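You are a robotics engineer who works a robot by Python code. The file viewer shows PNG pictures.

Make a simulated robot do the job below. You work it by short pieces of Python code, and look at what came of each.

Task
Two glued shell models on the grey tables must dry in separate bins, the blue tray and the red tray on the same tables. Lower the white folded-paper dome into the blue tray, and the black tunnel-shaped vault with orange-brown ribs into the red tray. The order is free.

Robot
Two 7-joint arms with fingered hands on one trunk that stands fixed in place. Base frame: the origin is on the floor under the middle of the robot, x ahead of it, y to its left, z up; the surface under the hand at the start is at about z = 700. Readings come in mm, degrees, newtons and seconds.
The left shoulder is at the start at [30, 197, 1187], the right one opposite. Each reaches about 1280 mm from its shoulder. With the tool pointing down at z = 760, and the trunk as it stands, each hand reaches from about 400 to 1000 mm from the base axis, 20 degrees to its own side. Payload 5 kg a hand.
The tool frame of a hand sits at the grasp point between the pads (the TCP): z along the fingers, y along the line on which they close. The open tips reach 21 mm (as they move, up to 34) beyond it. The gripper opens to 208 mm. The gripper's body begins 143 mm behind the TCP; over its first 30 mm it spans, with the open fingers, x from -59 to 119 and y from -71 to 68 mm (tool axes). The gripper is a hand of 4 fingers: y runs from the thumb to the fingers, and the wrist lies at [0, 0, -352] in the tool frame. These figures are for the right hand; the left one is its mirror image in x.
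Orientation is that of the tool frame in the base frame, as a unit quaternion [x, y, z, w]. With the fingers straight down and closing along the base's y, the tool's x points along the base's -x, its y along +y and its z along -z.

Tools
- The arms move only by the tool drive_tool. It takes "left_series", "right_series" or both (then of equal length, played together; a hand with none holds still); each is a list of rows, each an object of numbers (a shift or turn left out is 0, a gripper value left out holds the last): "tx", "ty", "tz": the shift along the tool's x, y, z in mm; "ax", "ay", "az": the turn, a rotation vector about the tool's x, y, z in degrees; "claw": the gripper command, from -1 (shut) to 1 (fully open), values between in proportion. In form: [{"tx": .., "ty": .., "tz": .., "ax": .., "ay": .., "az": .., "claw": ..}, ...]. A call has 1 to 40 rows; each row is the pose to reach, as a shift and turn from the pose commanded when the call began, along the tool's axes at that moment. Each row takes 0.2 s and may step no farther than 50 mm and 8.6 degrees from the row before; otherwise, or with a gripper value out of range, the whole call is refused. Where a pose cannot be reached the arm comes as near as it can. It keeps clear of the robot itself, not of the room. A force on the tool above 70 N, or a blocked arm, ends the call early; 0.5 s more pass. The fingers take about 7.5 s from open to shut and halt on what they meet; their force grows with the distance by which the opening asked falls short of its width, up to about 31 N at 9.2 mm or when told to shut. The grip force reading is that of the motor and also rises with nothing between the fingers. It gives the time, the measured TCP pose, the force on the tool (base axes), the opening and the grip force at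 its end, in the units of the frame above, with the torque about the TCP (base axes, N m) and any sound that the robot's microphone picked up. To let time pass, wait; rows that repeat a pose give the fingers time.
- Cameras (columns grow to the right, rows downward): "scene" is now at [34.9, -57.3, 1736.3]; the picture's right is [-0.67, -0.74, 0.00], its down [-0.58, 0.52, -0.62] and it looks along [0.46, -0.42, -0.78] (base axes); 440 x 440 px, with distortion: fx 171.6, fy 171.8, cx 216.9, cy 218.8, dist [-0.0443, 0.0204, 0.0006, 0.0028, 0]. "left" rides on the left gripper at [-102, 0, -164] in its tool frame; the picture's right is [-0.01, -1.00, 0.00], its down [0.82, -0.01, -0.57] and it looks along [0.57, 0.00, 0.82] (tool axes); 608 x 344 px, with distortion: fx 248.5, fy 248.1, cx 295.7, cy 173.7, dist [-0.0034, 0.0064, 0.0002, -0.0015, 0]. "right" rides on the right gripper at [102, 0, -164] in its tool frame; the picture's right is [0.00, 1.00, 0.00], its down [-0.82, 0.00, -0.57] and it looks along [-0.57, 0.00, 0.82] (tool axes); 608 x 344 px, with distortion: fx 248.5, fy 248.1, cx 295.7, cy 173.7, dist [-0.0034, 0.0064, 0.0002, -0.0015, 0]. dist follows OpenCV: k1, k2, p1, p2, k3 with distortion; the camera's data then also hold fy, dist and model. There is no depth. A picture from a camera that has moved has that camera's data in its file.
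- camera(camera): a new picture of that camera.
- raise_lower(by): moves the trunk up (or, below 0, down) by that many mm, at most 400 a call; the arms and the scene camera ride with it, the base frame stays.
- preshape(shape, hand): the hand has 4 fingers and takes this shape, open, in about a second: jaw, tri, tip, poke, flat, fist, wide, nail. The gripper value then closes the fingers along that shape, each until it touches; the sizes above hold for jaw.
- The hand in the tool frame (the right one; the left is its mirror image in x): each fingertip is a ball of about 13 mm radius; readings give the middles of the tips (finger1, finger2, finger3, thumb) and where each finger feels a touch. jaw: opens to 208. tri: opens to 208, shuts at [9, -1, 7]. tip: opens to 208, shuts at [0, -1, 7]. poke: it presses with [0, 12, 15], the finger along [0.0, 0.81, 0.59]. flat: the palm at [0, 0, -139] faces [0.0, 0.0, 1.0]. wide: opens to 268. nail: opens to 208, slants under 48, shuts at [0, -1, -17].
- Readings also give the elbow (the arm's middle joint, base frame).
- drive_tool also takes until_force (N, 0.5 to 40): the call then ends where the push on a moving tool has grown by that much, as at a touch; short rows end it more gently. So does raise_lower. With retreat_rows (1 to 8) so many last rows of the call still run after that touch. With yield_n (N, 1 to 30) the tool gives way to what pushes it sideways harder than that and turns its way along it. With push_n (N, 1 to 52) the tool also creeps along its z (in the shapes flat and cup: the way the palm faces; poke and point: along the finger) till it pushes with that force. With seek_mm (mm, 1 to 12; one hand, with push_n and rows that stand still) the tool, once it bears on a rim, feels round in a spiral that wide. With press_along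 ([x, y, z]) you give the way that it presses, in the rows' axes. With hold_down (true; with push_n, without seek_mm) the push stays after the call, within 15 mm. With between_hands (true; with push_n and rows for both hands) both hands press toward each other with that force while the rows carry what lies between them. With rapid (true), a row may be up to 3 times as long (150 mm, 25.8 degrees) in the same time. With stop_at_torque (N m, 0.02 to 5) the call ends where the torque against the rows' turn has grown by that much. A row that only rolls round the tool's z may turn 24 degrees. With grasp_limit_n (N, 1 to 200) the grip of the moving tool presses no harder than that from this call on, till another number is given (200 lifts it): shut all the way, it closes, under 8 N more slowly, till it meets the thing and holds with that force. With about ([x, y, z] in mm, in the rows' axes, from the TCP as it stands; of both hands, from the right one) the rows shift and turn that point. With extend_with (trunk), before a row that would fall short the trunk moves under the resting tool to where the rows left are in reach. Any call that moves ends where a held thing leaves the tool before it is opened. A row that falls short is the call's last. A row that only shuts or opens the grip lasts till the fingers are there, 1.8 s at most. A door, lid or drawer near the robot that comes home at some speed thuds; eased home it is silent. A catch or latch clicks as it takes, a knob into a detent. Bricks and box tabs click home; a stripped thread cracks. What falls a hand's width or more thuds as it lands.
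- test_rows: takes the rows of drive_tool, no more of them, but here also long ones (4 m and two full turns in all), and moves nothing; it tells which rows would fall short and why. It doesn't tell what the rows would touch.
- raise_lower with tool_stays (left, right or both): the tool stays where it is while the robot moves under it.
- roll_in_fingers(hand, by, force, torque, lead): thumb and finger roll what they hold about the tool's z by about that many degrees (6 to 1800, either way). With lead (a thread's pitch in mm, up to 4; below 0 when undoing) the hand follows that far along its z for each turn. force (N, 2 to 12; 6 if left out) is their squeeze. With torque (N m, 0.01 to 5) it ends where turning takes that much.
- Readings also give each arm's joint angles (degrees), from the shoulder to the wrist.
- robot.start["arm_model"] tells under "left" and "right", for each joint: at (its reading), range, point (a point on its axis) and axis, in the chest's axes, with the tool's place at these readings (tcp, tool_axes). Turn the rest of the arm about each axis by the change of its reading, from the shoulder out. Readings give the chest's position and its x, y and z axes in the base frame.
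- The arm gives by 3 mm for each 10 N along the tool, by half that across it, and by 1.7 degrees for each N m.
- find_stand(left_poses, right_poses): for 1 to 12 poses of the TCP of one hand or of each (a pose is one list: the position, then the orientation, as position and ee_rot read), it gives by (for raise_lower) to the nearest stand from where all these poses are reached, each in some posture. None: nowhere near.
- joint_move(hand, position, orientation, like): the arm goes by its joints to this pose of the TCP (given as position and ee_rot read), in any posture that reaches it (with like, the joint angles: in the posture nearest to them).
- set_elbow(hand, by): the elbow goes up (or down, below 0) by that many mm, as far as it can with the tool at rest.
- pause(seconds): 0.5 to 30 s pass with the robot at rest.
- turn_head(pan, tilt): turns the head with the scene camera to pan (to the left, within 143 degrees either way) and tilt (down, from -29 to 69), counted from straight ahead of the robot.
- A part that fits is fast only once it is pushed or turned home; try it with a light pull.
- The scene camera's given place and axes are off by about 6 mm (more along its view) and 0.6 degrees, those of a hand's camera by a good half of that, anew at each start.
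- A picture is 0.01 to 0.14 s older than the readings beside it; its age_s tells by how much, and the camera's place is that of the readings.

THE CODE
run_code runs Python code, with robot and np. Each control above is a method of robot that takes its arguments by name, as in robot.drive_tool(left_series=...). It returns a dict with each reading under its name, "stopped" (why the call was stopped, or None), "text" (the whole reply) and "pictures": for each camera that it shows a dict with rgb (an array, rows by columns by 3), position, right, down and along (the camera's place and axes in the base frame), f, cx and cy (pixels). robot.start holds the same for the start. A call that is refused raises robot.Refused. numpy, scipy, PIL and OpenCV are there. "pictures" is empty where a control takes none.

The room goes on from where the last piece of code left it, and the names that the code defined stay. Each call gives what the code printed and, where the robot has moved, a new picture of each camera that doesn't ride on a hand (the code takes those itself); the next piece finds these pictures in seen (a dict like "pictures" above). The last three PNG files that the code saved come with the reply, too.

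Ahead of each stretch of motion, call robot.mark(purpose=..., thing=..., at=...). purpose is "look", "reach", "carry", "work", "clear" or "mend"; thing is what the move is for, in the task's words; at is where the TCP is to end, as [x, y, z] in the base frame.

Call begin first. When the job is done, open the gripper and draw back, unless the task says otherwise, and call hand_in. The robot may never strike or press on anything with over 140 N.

Request:
begin()

```text
The code runs in /workdir/runs/start0.
clock: 0.0
left_position: [698.5, -13.7, 1019.5]
left_ee_rot: [0.0, 1.0, 0.0, 0.0]
left_wrist_force: [0.5, 0.3, 0.2]
left_torque: [-0.02, -0.01, 0.01]
left_width: 207.8
left_gripper_force: 0.1
left_shape: jaw
left_fingertips: [[-37.6, 117.0, 7.8], [0.4, 116.7, 8.2], [37.1, 117.7, 8.4], [0.8, -119.8, 6.2]]
left_joint angles: [-37.0, 41.6, -23.4, 88.3, -4.3, 58.9, 110.7]
left_elbow: [318.8, 128.5, 1565.3]
right_position: [426.6, -657.4, 962.8]
right_ee_rot: [0.0, 1.0, 0.001, -0.002]
right_wrist_force: [-0.3, -0.5, 1.1]
right_torque: [-0.01, 0.0, -0.03]
right_width: 207.9
right_gripper_force: 0.1
right_shape: jaw
right_fingertips: [[37.0, 115.9, 8.9], [0.4, 116.0, 9.6], [-37.0, 115.7, 8.9], [-0.4, -118.7, 5.7]]
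right_joint angles: [41.4, 12.1, -3.6, 106.9, -18.1, 47.9, -124.2]
right_elbow: [137.8, -447.6, 1586.0]
trunk travel left (down, up): [-40.0, 450.0]
chest position: [3.0, -2.5, 1186.1]
chest axes: [[1.0, 0.0004, -0.0033], [-0.0004, 1.0, 0.0022], [0.0033, -0.0022, 1.0]]
head pan, tilt: [-42.2, 51.2]
at 0 s; pictures: scene
```

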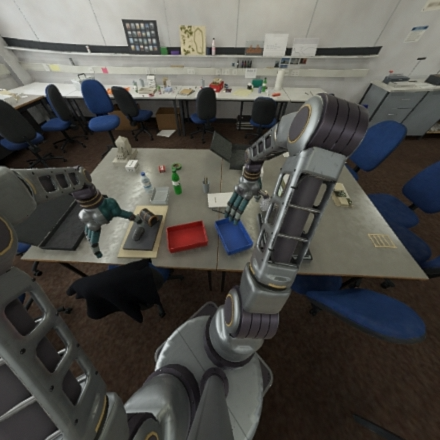

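```python
from PIL import Image
import cv2, json
def save(p,name,s=2):
    im=Image.fromarray(p['rgb']); im=im.resize((im.width*s,im.height*s),Image.LANCZOS); im.save(name)
P={}
for c in ['scene','left','right']:
    r=robot.camera(camera=c); P[c]=r['pictures'][c]
    print({k:v for k,v in P[c].items() if k!='rgb'})
save(P['scene'],'s.png',3); save(P['left'],'l.png'); save(P['right'],'r.png')
print(robot.start.keys())
print(robot.start['arm_model'])
```

```text
{'position': array([  34.9,  -57.3, 1736.3]), 'right': array([-6.720e-01, -7.405e-01,  6.000e-04]), 'down': array([-0.5788,  0.5248, -0.6241]), 'along': array([ 0.4619, -0.4198, -0.7813]), 'f': 171.6, 'cx': 216.9, 'cy': 218.8, 'fy': 171.8, 'dist': array([-0.0443,  0.0204,  0.0006,  0.0028,  0.    ]), 'model': 'radial', 'age_s': 0.029}
{'position': array([ 801. ,  -12.1, 1182.1]), 'right': array([ 0.0064, -1.    , -0.0011]), 'down': array([-0.8194, -0.0059,  0.5732]), 'along': array([-0.5732, -0.0027, -0.8194]), 'f': 248.5, 'cx': 295.7, 'cy': 173.7, 'fy': 248.1, 'dist': array([-0.0034,  0.0064,  0.0002, -0.0015,  0.    ]), 'model': 'radial', 'age_s': 0.016}
{'position': array([ 323.7, -657.6, 1128.5]), 'right': array([0.0043, 1.    , 0.0011]), 'down': array([ 0.8206, -0.0042,  0.5716]), 'along': array([ 0.5716, -0.0015, -0.8206]), 'f': 248.5, 'cx': 295.7, 'cy': 173.7, 'fy': 248.1, 'dist': array([-0.0034,  0.0064,  0.0002, -0.0015,  0.    ]), 'model': 'radial', 'age_s': 0.033}
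dict_keys(['stopped', 'text', 'clock', 'left_position', 'left_ee_rot', 'left_wrist_force', 'left_torque', 'left_width', 'left_gripper_force', 'left_shape', 'left_fingertips', 'left_joint angles', 'left_elbow', 'right_position', 'right_ee_rot', 'right_wrist_force', 'right_torque', 'right_width', 'right_gripper_force', 'right_shape', 'right_fingertips', 'right_joint angles', 'right_elbow', 'trunk travel left (down, up)', 'chest position', 'chest axes', 'head pan, tilt', 'pictures', 'arm_model'])
{'left': {'at': [-36.99, 41.56, -23.38, 88.33, -4.34, 58.91, 110.67], 'range': [[-129.0, 129.0], [-84.0, 118.0], [-147.0, 147.0], [2.0, 147.0], [-164.0, 164.0], [-115.0, 115.0], [-172.0, 172.0]], 'point': [[26.6, 138.1, -165.7], [26.1, 199.5, 1.4], [101.7, 182.8, 122.2], [312.3, 130.8, 381.0], [447.6, 83.3, 345.7], [689.1, -8.0, 192.3], [689.5, -8.2, 122.3]], 'axis': [[-0.0031, 0.345, 0.9386], [0.6026, 0.7497, -0.2736], [-0.5271, 0.1165, -0.8418], [0.3153, 0.9467, -0.0665], [-0.8042, 0.3037, 0.5109], [0.3526, 0.9358, -0.0014], [-0.0055, 0.0036, 1.0]], 'slides': [False, False, False, False, False, False, False], 'tcp': [691.0, -9.2, -159.8], 'tool_axes': [[-1.0, -0.0004, -0.0055], [-0.0004, 1.0, -0.0036], [0.0055, -0.0036, -1.0]]}, 'right': {'at': [41.41, 12.15, -3.55, 106.87, -18.05, 47.91, -124.21], 'range': [[-129.0, 129.0], [-84.0, 118.0], [-147.0, 147.0], [2.0, 147.0], [-164.0, 164.0], [-115.0, 115.0], [-172.0, 172.0]], 'point': [[26.6, -133.6, -165.1], [26.1, -194.3, 2.2], [48.3, -260.9, 127.4], [130.0, -441.2, 400.9], [232.4, -526.8, 337.5], [417.8, -652.7, 137.6], [418.2, -653.0, 67.6]], 'axis': [[0.0031, 0.3408, -0.9401], [0.6605, 0.7051, 0.2578], [0.1549, -0.464, 0.8722], [0.7048, 0.6706, 0.2316], [0.6176, -0.4193, -0.6654], [0.5619, 0.8272, 0.0002], [0.0055, -0.0035, -1.0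]], 'slides': [False, False, False, False, False, False, False], 'tcp': [419.8, -653.9, -214.5], 'tool_axes': [[-1.0, -0.0004, -0.0055], [-0.0004, 1.0, -0.0035], [0.0055, -0.0035, -1.0]]}}
at 0 s; pictures: s.png, l.png, r.png
```

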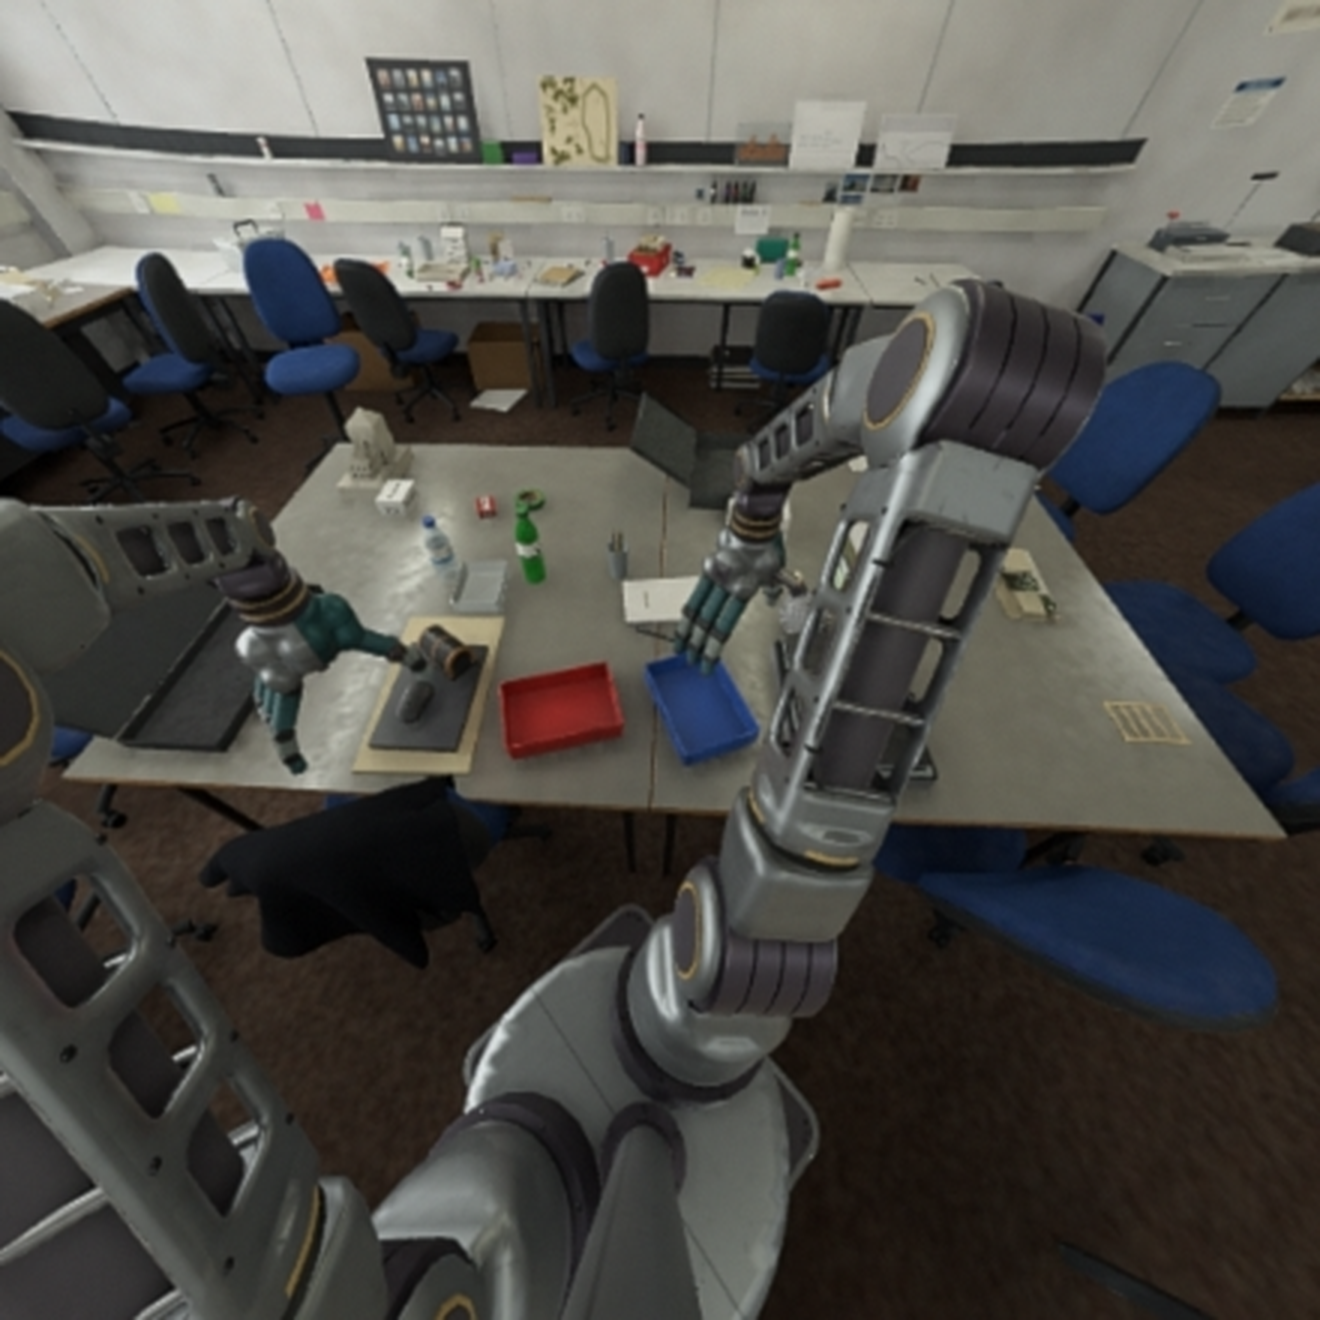

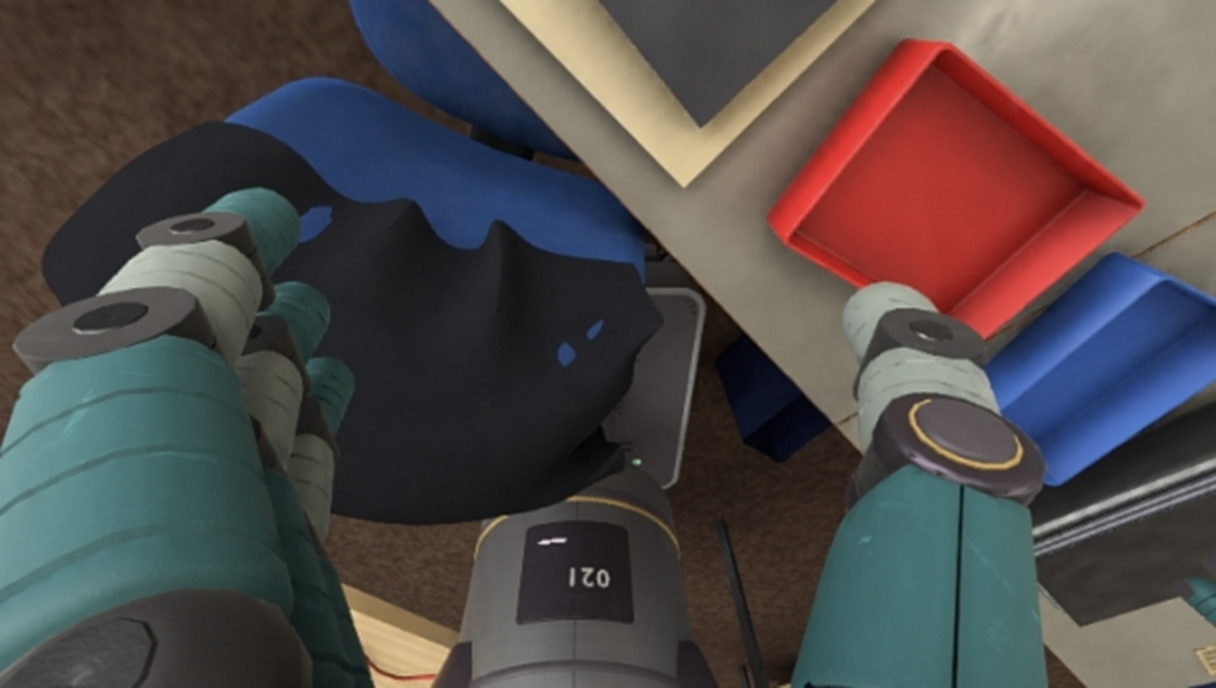

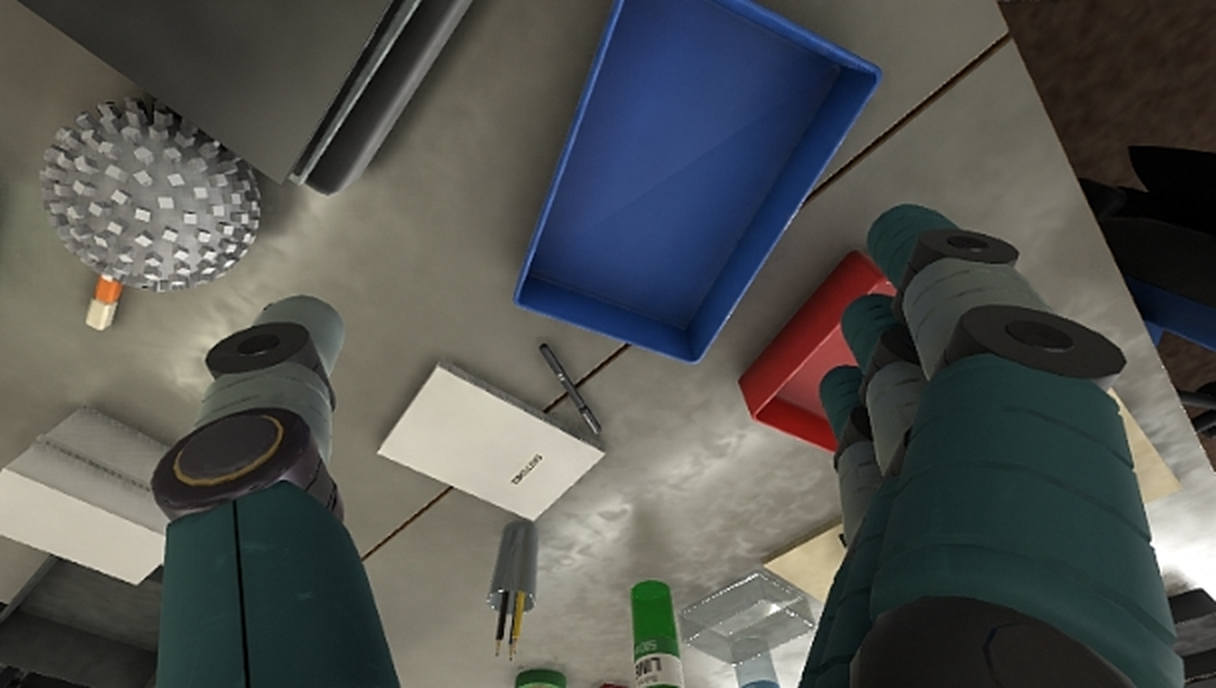

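```python
from scipy.spatial.transform import Rotation as R
np.set_printoptions(precision=1,suppress=True)
def K(p): return np.array([[p['f'],0,p['cx']],[0,p.get('fy',p['f']),p['cy']],[0,0,1.]])
def Rm(p): return np.array([p['right'],p['down'],p['along']]).T
def ray(p,u,v):
    n=cv2.undistortPoints(np.array([[[u,v]]],float),K(p),np.array(p['dist']))[0,0]
    d=Rm(p)@np.array([n[0],n[1],1.]); return d/np.linalg.norm(d)
def onz(p,u,v,z):
    d=ray(p,u,v); o=np.array(p['position']); return o+d*(z-o[2])/d[2]
def proj(p,X):
    X=np.atleast_2d(np.array(X,float)); c=(X-p['position'])@Rm(p)
    return cv2.projectPoints(c,np.zeros(3),np.zeros(3),K(p),np.array(p['dist']))[0][:,0]
def tri(obs):
    A=np.zeros((3,3));b=np.zeros(3)
    for p,u,v in obs:
        d=ray(p,u,v);M=np.eye(3)-np.outer(d,d);A+=M;b+=M@p['position']
    X=np.linalg.solve(A,b)
    return X,[np.linalg.norm(np.cross(X-p['position'],ray(p,u,v))) for p,u,v in obs]
from PIL import ImageDraw
def crop(p,box,name,s=8,step=10,gain=1.0,pts=None):
    x0,y0,x1,y1=box
    a=p['rgb'].astype(float)/255
    if gain!=1: a=a**(1/gain)
    im=Image.fromarray((a*255).astype('uint8')).crop(box).resize(((x1-x0)*s,(y1-y0)*s),Image.BICUBIC)
    d=ImageDraw.Draw(im)
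    for x in range((x0//step+1)*step,x1,step):
        X=(x-x0+.5)*s; d.line([X,0,X,8],fill='yellow'); d.text((X+2,8),str(x),fill='yellow')
    for y in range((y0//step+1)*step,y1,step):
        Y=(y-y0+.5)*s; d.line([0,Y,8,Y],fill='yellow'); d.text((10,Y-5),str(y),fill='yellow')
    if pts is not None:
        for u,v in pts:
            X=(u-x0+.5)*s;Y=(v-y0+.5)*s; d.ellipse([X-1.5,Y-1.5,X+1.5,Y+1.5],fill='lime')
    im.save(name)
crop(P['scene'],(110,180,220,270),'a.png',10,gain=1.3)
crop(P['scene'],(200,120,360,280),'b.png',7,gain=1.2)
crop(P['right'],(0,20,180,180),'c.png',6)
```

```text
at 0 s; pictures: a.png, b.png, c.png
```

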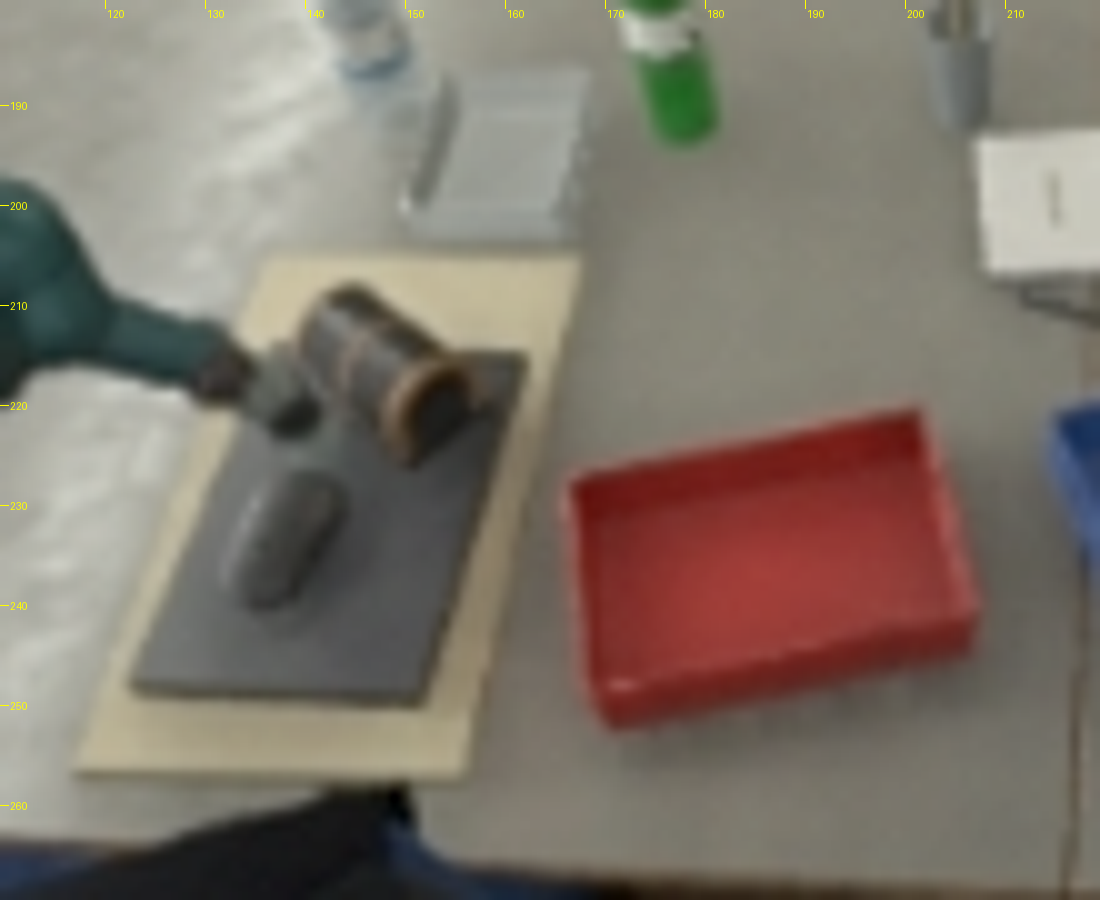

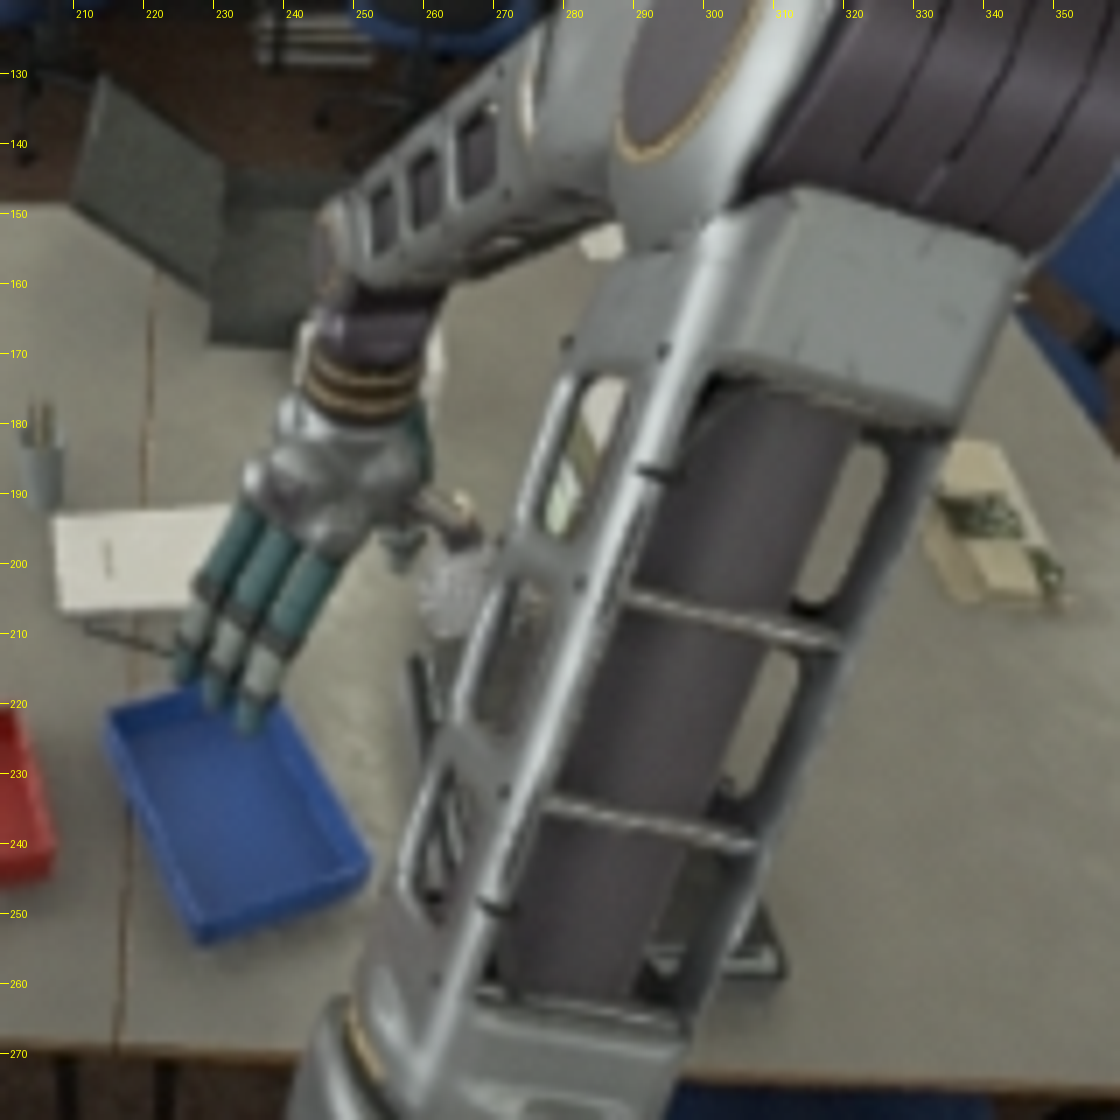

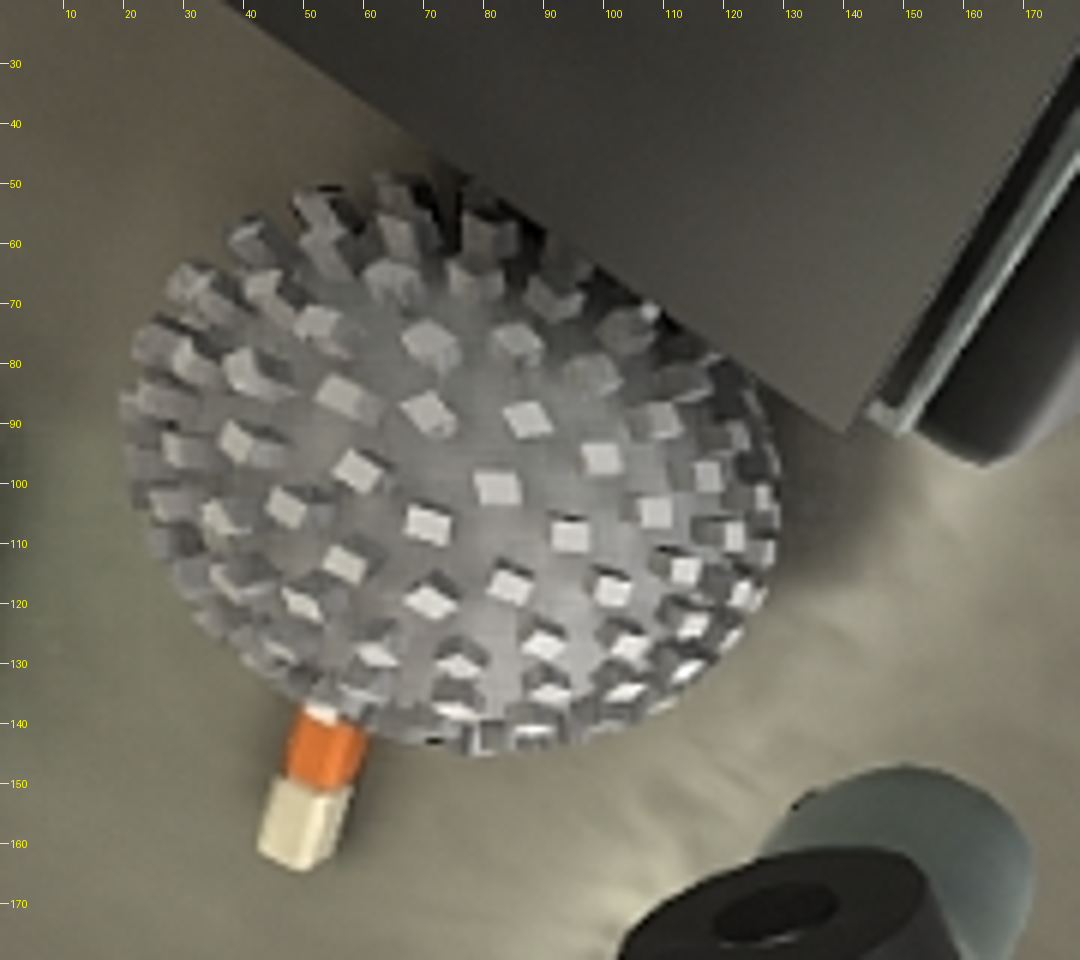

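```python
S,L,Rr=P['scene'],P['left'],P['right']
def h(u,v): return (u/2-.25,v/2-.25)
print('board corner',tri([(S,156,257),(L,*h(685,187))]))
print('dark corner',tri([(S,151.5,249),(L,*h(702,128))]))
print('red A',tri([(S,166.3,227.3),(L,*h(945,45))]))
print('red B',tri([(S,201.5,220.3),(L,*h(1143,205)),(Rr,*h(752,417))]))
print('red C',tri([(S,207.5,241),(L,*h(985,340))]))
print('red D',tri([(S,169.5,248.5),(L,*h(782,240))]))
print('blue',tri([(S,214.5,221.5),(L,*h(1165,278)),(Rr,*h(697,361))]))
print('blue',tri([(S,228,252),(L,*h(1053,484)),(Rr,*h(880,70))]))
print('table seam',tri([(S,216.3,268.5),(L,*h(836,424)),(Rr,*h(1009,37))]))
print('book',tri([(S,208,206.7),(Rr,*h(604,452))]),tri([(S,207,193.5),(Rr,*h(533,520))]))
def ortho(p,z,xr,yr,s=1.0):
    xs=np.arange(xr[1],xr[0],-1/s); ys=np.arange(yr[1],yr[0],-1/s)
    X,Y=np.meshgrid(xs,ys,indexing='ij')
    pts=np.c_[X.ravel(),Y.ravel(),np.full(X.size,z)]
    c=(pts-p['position'])@Rm(p)
    x=c[:,0]/c[:,2];y=c[:,1]/c[:,2];k1,k2,p1,p2,_=p['dist'];r2=x*x+y*y
    xd=x*(1+k1*r2+k2*r2*r2)+2*p1*x*y+p2*(r2+2*x*x);yd=y*(1+k1*r2+k2*r2*r2)+p1*(r2+2*y*y)+2*p2*x*y
    u=(p['f']*xd+p['cx']);v=(p['fy']*yd+p['cy']);u[c[:,2]<10]=-9
    im=cv2.remap(p['rgb'],u.reshape(X.shape).astype('f4'),v.reshape(X.shape).astype('f4'),cv2.INTER_CUBIC)
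    im=Image.fromarray(im);d=ImageDraw.Draw(im)
    st=100 if s<2 else 20
    for x in range(int(np.ceil(xr[0]/st)*st),xr[1],st):
        d.text((2,(xr[1]-x)*s-5),str(x),fill='yellow')
        for y in range(int(np.ceil(yr[0]/st)*st),yr[1],st):
            a,b=(yr[1]-y)*s,(xr[1]-x)*s; d.ellipse([a-1,b-1,a+1,b+1],fill='cyan')
    for y in range(int(np.ceil(yr[0]/st)*st),yr[1],st): d.text(((yr[1]-y)*s-10,2),str(y),fill='yellow')
    return im
for n,p in zip('abc',(S,L,Rr)): ortho(p,700,(0,1200),(-1300,200),0.8).save(n+'.png')
```

```text
board corner (array([662.6, -97.4, 727.1]), [np.float64(0.03479884052323576), np.float64(0.03479884052321762)])
dark corner (array([ 717.5, -102.3,  750.6]), [np.float64(0.8931181758366861), np.float64(0.8931181758366948)])
red A (array([ 778.4, -260. ,  778.8]), [np.float64(2.597626311570871), np.float64(2.5976263115707416)])
red B (array([ 666.8, -491.1,  760.5]), [np.float64(8.504977172067894), np.float64(8.500772402569813), np.float64(6.664489981068798)])
red C (array([ 517.7, -413.6,  759.1]), [np.float64(3.5969813742614143), np.float64(3.5969813742615155)])
red D (array([ 629.6, -186. ,  767.7]), [np.float64(4.878944838544039), np.float64(4.878944838544144)])
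blue (array([ 596.8, -554.6,  760.6]), [np.float64(8.099168813085953), np.float64(7.273206672600772), np.float64(6.761868589495294)])
blue (array([ 364.2, -480.7,  805.3]), [np.float64(42.73298167849326), np.float64(40.045934069204435), np.float64(13.186556953791703)])
table seam (array([ 347.7, -343. ,  698.4]), [np.float64(6.598068339921644), np.float64(6.755188532550718), np.float64(6.225163578172207)])
book (array([ 789.8, -645.3,  694.7]), [np.float64(4.0188542363801405), np.float64(4.018854236380538)]) (array([ 918.6, -742.2,  696.4]), [np.float64(0.6426079356051284), np.float64(0.642607935605546)])
at 0 s; pictures: a.png, b.png, c.png
```

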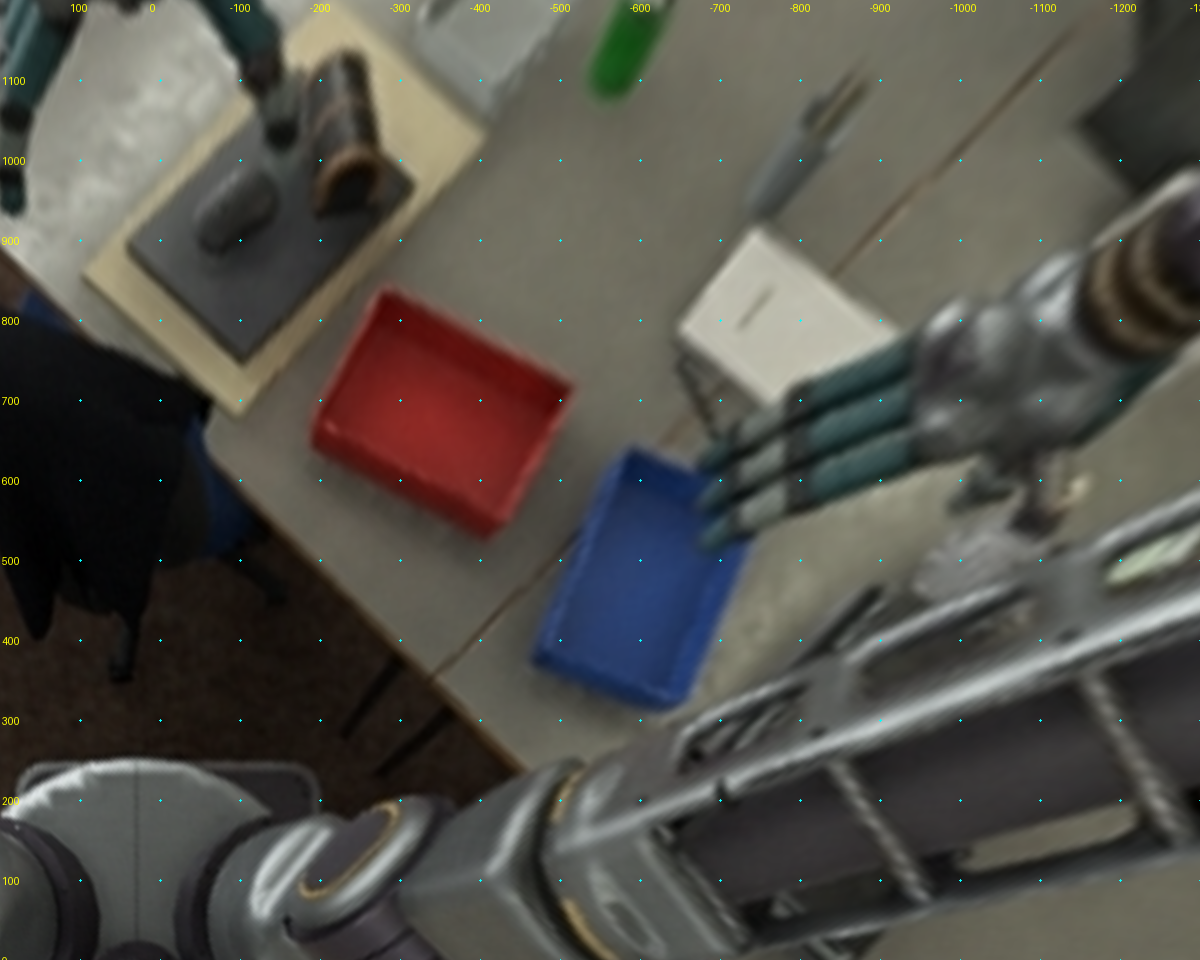

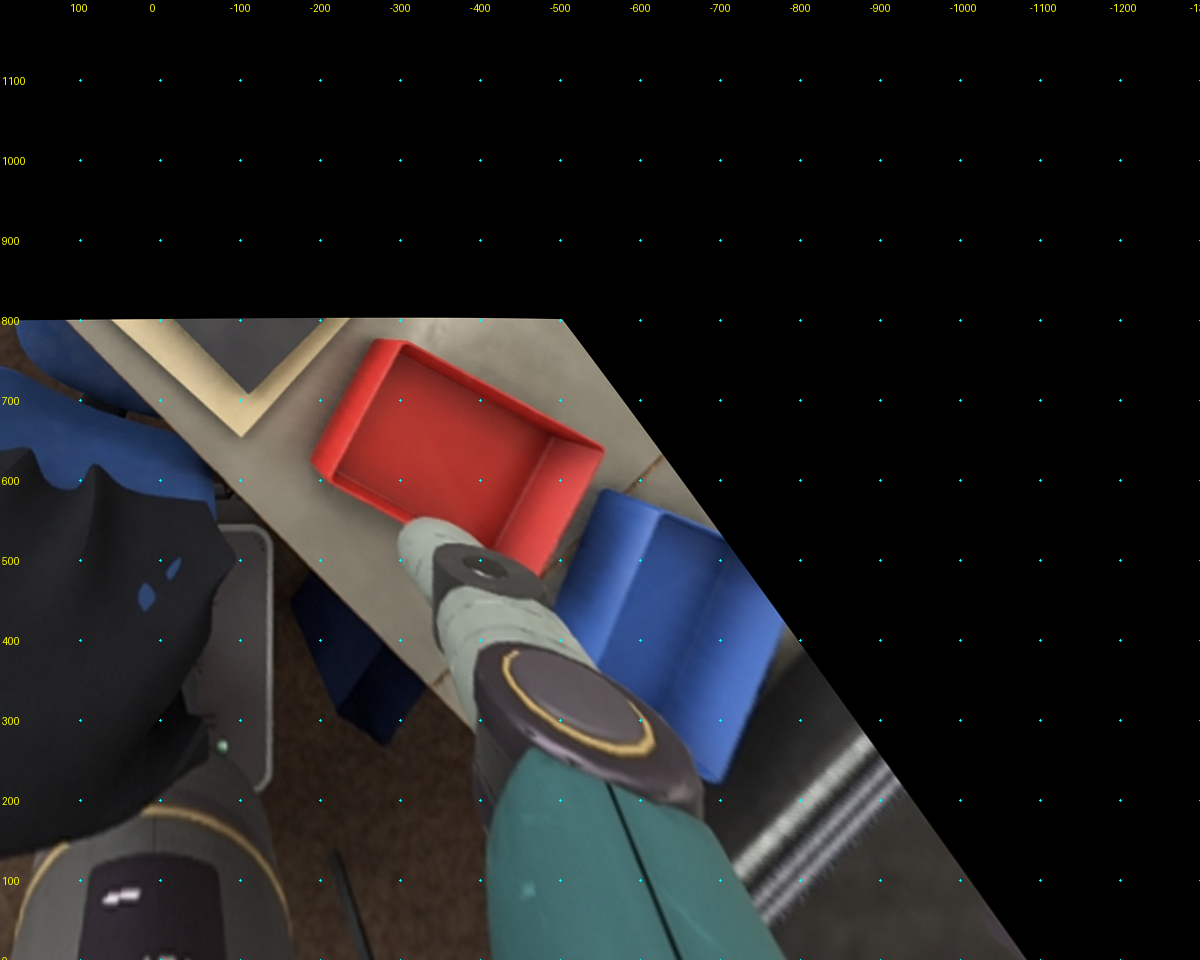

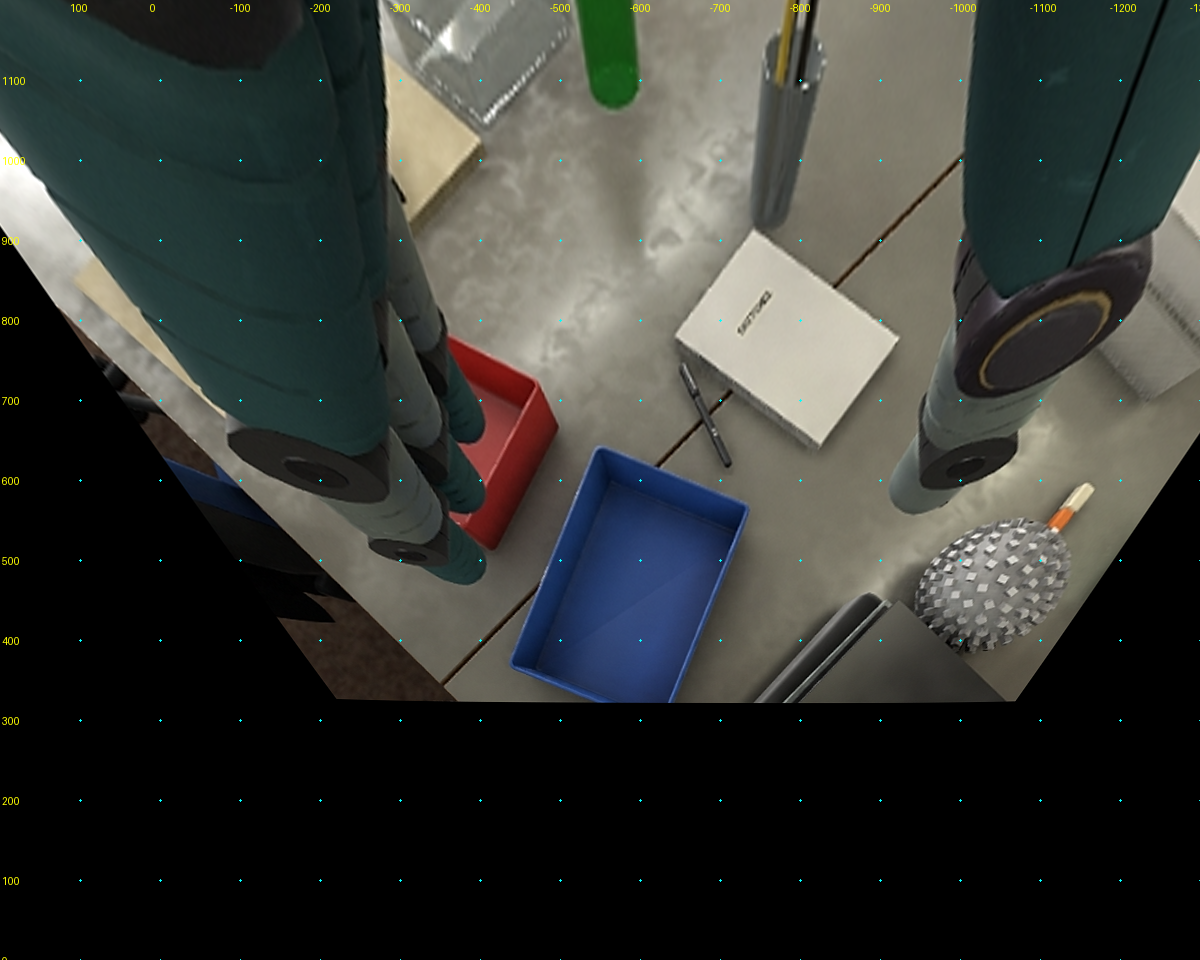

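```python
from scipy.optimize import least_squares
sil=[(62,49),(49,52),(38,58),(28,66),(22,75),(19.5,86),(21,100),(27,113),(33,123),(42,131),(50,136),(63,141),(78,145),(92,144),(106,140),(117,132),(126,120),(129.5,105),(128,92)]
def dome_res(q,obs):
    cx,cy,r,hh=q; out=[]
    th=np.linspace(0,np.pi/2,20);ph=np.linspace(0,2*np.pi,90)
    T,Ph=np.meshgrid(th,ph)
    X=np.c_[cx+r*(np.cos(T)*np.cos(Ph)).ravel(),cy+r*(np.cos(T)*np.sin(Ph)).ravel(),700+hh*np.sin(T).ravel()]
    for p,s in obs:
        uv=proj(p,X)
        from scipy.spatial import ConvexHull
        eq=ConvexHull(uv).equations
        out+=list((np.array(s)@eq[:,:2].T+eq[:,2]).max(1))
    return np.array(out)
f=least_squares(dome_res,[455,-1000,65,65],args=([(Rr,sil)],),diff_step=1e-3);print(f.x,f.fun)
print('glue top',tri([(S,265,190.7),(Rr,48,159)]))
print('cutter corner',onz(Rr,140,91,700),onz(Rr,140,91,740),onz(Rr,140,91,780))
print('handle end',tri([(S,258.5,213.3),(Rr,163,95)]))
for z in (720,735,750):
    print(z,onz(S,150.3,226,z),onz(S,158,220,z),onz(S,152,216,z+60),onz(S,143,208.5,z+60))
def ori(yaw,tilt=0):
    # yaw about base z from the start orientation; tilt>0: fingers lean toward yawed +x
    return R.from_euler('z',yaw,degrees=True)*R.from_euler('y',-tilt,degrees=True)*R.from_quat([0,1,0,0])
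for t in (0,5,10,15,20,25):
    for hand,pos,yaw in (('right',[455,-1000,722],-45),('right',[965,-215,758],0),('left',[965,-215,758],0)):
        r=robot.find_stand(**{hand+'_poses':[pos+list(ori(yaw,t).as_quat())]})
        print(t,hand,pos,r['text'][:150].replace('\n',' '))
crop(L,(480,150,608,344),'a.png',6,gain=1.4)
crop(Rr,(0,170,140,344),'b.png',6)
```

```text
[  461.7 -1020.     73.1    83.4] [ 2.8  1.8  0.3 -0.3 -0.9 -1.9 -2.2 -1.6  0.6  1.5  1.9  1.9  3.   1.7
  0.3 -2.8 -4.3 -0.9  2.3]
glue top (array([  603.2, -1175.5,   677.5]), [np.float64(7.41733887730867), np.float64(7.417338877308795)])
cutter corner [ 449.  -922.3  700. ] [ 437.3 -897.6  740. ] [ 425.6 -872.9  780. ]
handle end (array([ 444.7, -859.9,  746.2]), [np.float64(3.243263490110836), np.float64(3.243263490110742)])
720 [ 916.6 -192.5  720. ] [ 927.7 -264.2  720. ] [ 937.6 -238.1  780. ] [1050.5 -223.2  780. ]
735 [ 903.6 -190.5  735. ] [ 914.5 -261.1  735. ] [ 923.4 -235.2  795. ] [1034.6 -220.6  795. ]
750 [ 890.5 -188.5  750. ] [ 901.4 -258.   750. ] [ 909.3 -232.4  810. ] [1018.7 -218.   810. ]
0 right [455, -1000, 722] by: None
0 right [965, -215, 758] by: None
0 left [965, -215, 758] by: None
5 right [455, -1000, 722] by: None
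5 right [965, -215, 758] by: None
5 left [965, -215, 758] by: None
10 right [455, -1000, 722] by: 0.0
10 right [965, -215, 758] by: None
10 left [965, -215, 758] by: None
15 right [455, -1000, 722] by: 0.0
15 right [965, -215, 758] by: 0.0
15 left [965, -215, 758] by: None
20 right [455, -1000, 722] by: 0.0
20 right [965, -215, 758] by: 0.0
20 left [965, -215, 758] by: None
25 right [455, -1000, 722] by: 0.0
25 right [965, -215, 758] by: 0.0
25 left [965, -215, 758] by: None
at 0 s; pictures: scene, a.png, b.png
```

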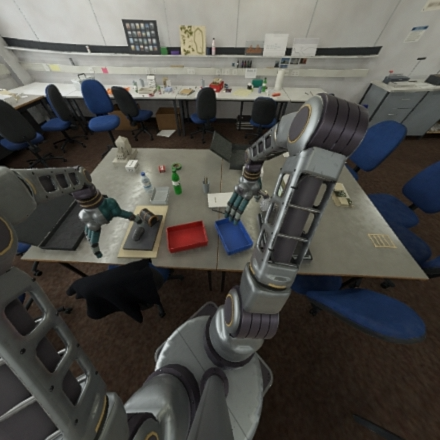

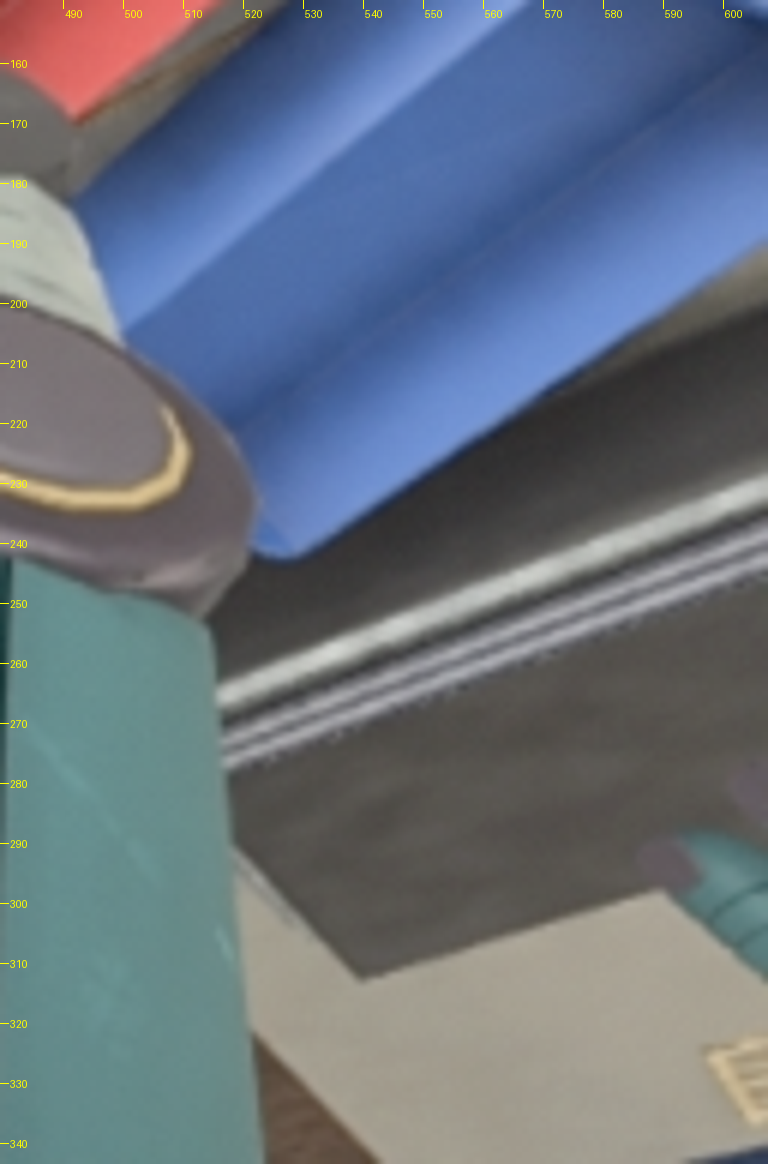

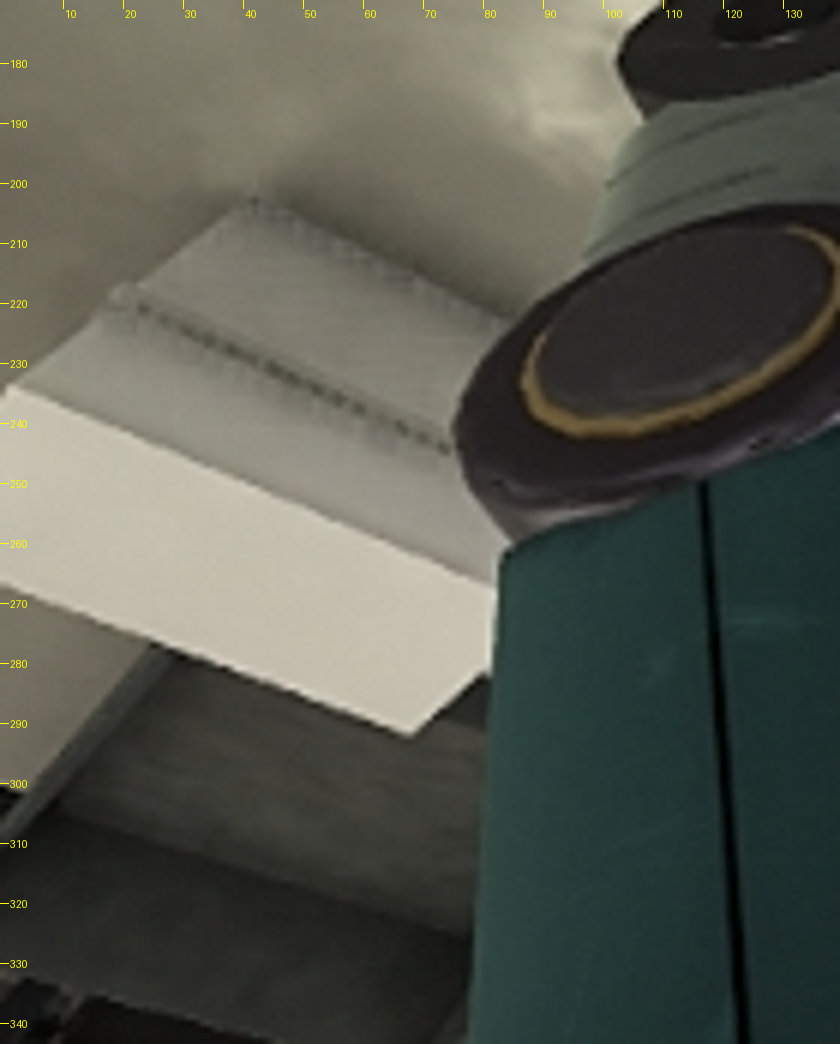

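```python
from scipy.spatial.transform import Slerp
from scipy.interpolate import CubicSpline, PchipInterpolator
st={'p':np.array(robot.start['right_position']),'R':R.from_quat(robot.start['right_ee_rot'])}
def rows_of(poses,claws=None):
    out=[]
    for i,(p,Q) in enumerate(poses):
        t=st['R'].inv().apply(np.array(p)-st['p']); a=(st['R'].inv()*Q).as_rotvec(degrees=True)
        row=dict(tx=t[0],ty=t[1],tz=t[2],ax=a[0],ay=a[1],az=a[2]); row={k:float(v) for k,v in row.items()}
        if claws is not None and claws[i] is not None: row['claw']=float(claws[i])
        out.append(row)
    return out
def path(ps,Q,step=38,astep=7,rot=(0,1)):
    pts=np.array([st['p']]+[np.array(p,float) for p in ps])
    d=np.r_[0,np.cumsum(np.linalg.norm(np.diff(pts,axis=0),axis=1))]; 
    sp=PchipInterpolator(d/d[-1],pts); sl=Slerp([0,1],R.concatenate([st['R'],Q]))
    for n in range(2,41):
        t=np.linspace(0,1,n+1); s=0.35*t+0.65*(3*t*t-2*t**3)
        pp=sp(s); qq=sl(np.clip((s-rot[0])/(rot[1]-rot[0]),0,1))
        if np.linalg.norm(np.diff(pp,axis=0),axis=1).max()<=step and np.degrees((qq[:-1].inv()*qq[1:]).magnitude()).max()<=astep: break
    return [(pp[i],qq[i]) for i in range(1,n+1)]
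def show(r):
    print('stopped',r['stopped'],'t',r['clock'])
    for k in r:
        if k.startswith('right') or 'sound' in k or 'trunk' in k: print(' ',k,np.round(r[k],3).tolist() if isinstance(r[k],np.ndarray) else r[k])
def run(poses,claws=None,**kw):
    global last
    r=robot.drive_tool(right_series=rows_of(poses,claws),**kw); last=r
    if r['stopped'] is None and np.linalg.norm(np.array(r['right_position'])-poses[-1][0])<4:
        st['p']=np.array(poses[-1][0]);st['R']=poses[-1][1]
    else:
        st['p']=np.array(r['right_position']);st['R']=R.from_quat(r['right_ee_rot'])
    print(r['text']); return r
Qd=ori(-55,10); G=np.array([462,-1020,724.]); pre=G-170*Qd.apply([0,0,1])
ps=path([pre],Qd)
print(len(ps),pre, robot.test_rows(right_series=rows_of(ps+[(G,Qd)]))['text'])
robot.mark(purpose='reach',thing='white folded-paper dome',at=pre.tolist())
r=run(ps)
R1=robot.camera(camera='right')['pictures']['right']; save(R1,'r.png')
```

```text
12 [ 445.1 -995.8  891.4] every row is in reach
right fingertips at the last pose, as now bent (base frame): [[537.0, -925.0, 713.0], [558.0, -955.0, 719.0], [579.0, -985.0, 726.0], [365.0, -1089.0, 722.0]]
clock: 3.7
left_position: [698.2, -14.0, 1019.1]
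left_ee_rot: [-0.001, 1.0, 0.001, 0.0]
left_wrist_force: [-0.2, 0.0, 0.4]
left_torque: [-0.02, 0.0, -0.01]
left_width: 207.8
left_gripper_force: 0.1
left_shape: jaw
left_fingertips: [[-37.6, 117.0, 7.8], [0.4, 116.7, 8.2], [37.1, 117.7, 8.4], [0.8, -119.8, 6.2]]
left_joint angles: [-36.9, 41.5, -23.4, 88.4, -4.3, 58.9, 110.6]
left_elbow: [318.8, 128.5, 1565.3]
right_position: [444.1, -995.7, 893.0]
right_ee_rot: [0.459, 0.884, -0.04, 0.079]
right_wrist_force: [0.0, 0.7, 0.7]
right_torque: [0.0, 0.01, 0.0]
right_width: 207.9
right_gripper_force: 0.1
right_shape: jaw
right_fingertips: [[37.0, 115.9, 8.9], [0.4, 116.0, 9.6], [-37.0, 115.7, 8.9], [-0.4, -118.7, 5.7]]
right_joint angles: [55.0, 38.9, -11.5, 61.9, -0.1, 51.5, -98.4]
right_elbow: [213.9, -578.7, 1416.8]
right joints allow a turn about the tool's z of: [300.0, -90.0]
trunk travel left (down, up): [-40.0, 450.0]
chest position: [2.9, -3.7, 1185.5]
chest axes: [[1.0, 0.0, -0.0034], [0.0, 1.0, 0.0031], [0.0034, -0.0031, 1.0]]
head pan, tilt: [-42.2, 51.2]
at 4 s; pictures: scene, r.png
```

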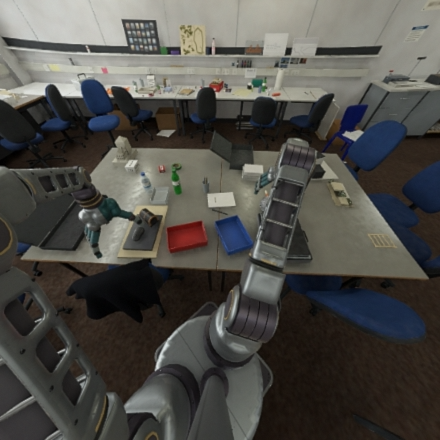

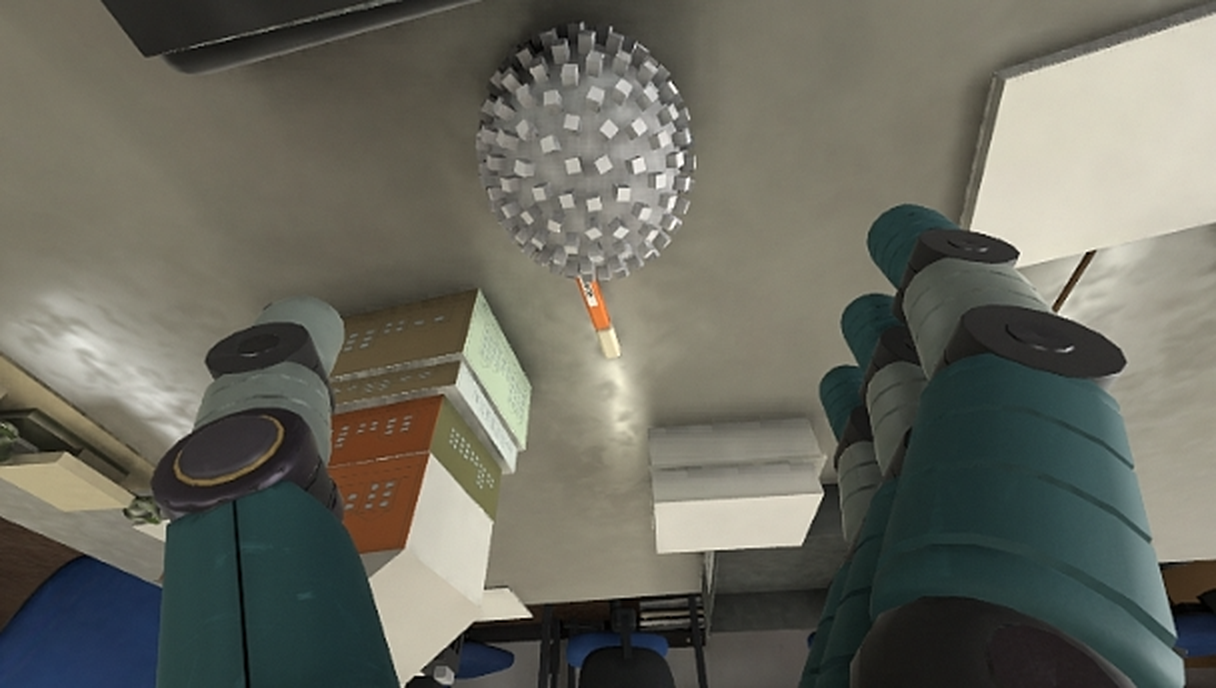

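```python
S1=seen['scene']
crop(R1,(220,0,370,190),'a.png',6)
crop(R1,(40,0,260,60),'b.png',6,gain=1.6)
crop(S1,(200,150,330,280),'c.png',8,gain=1.3)
```

```text
at 4 s; pictures: a.png, b.png, c.png
```

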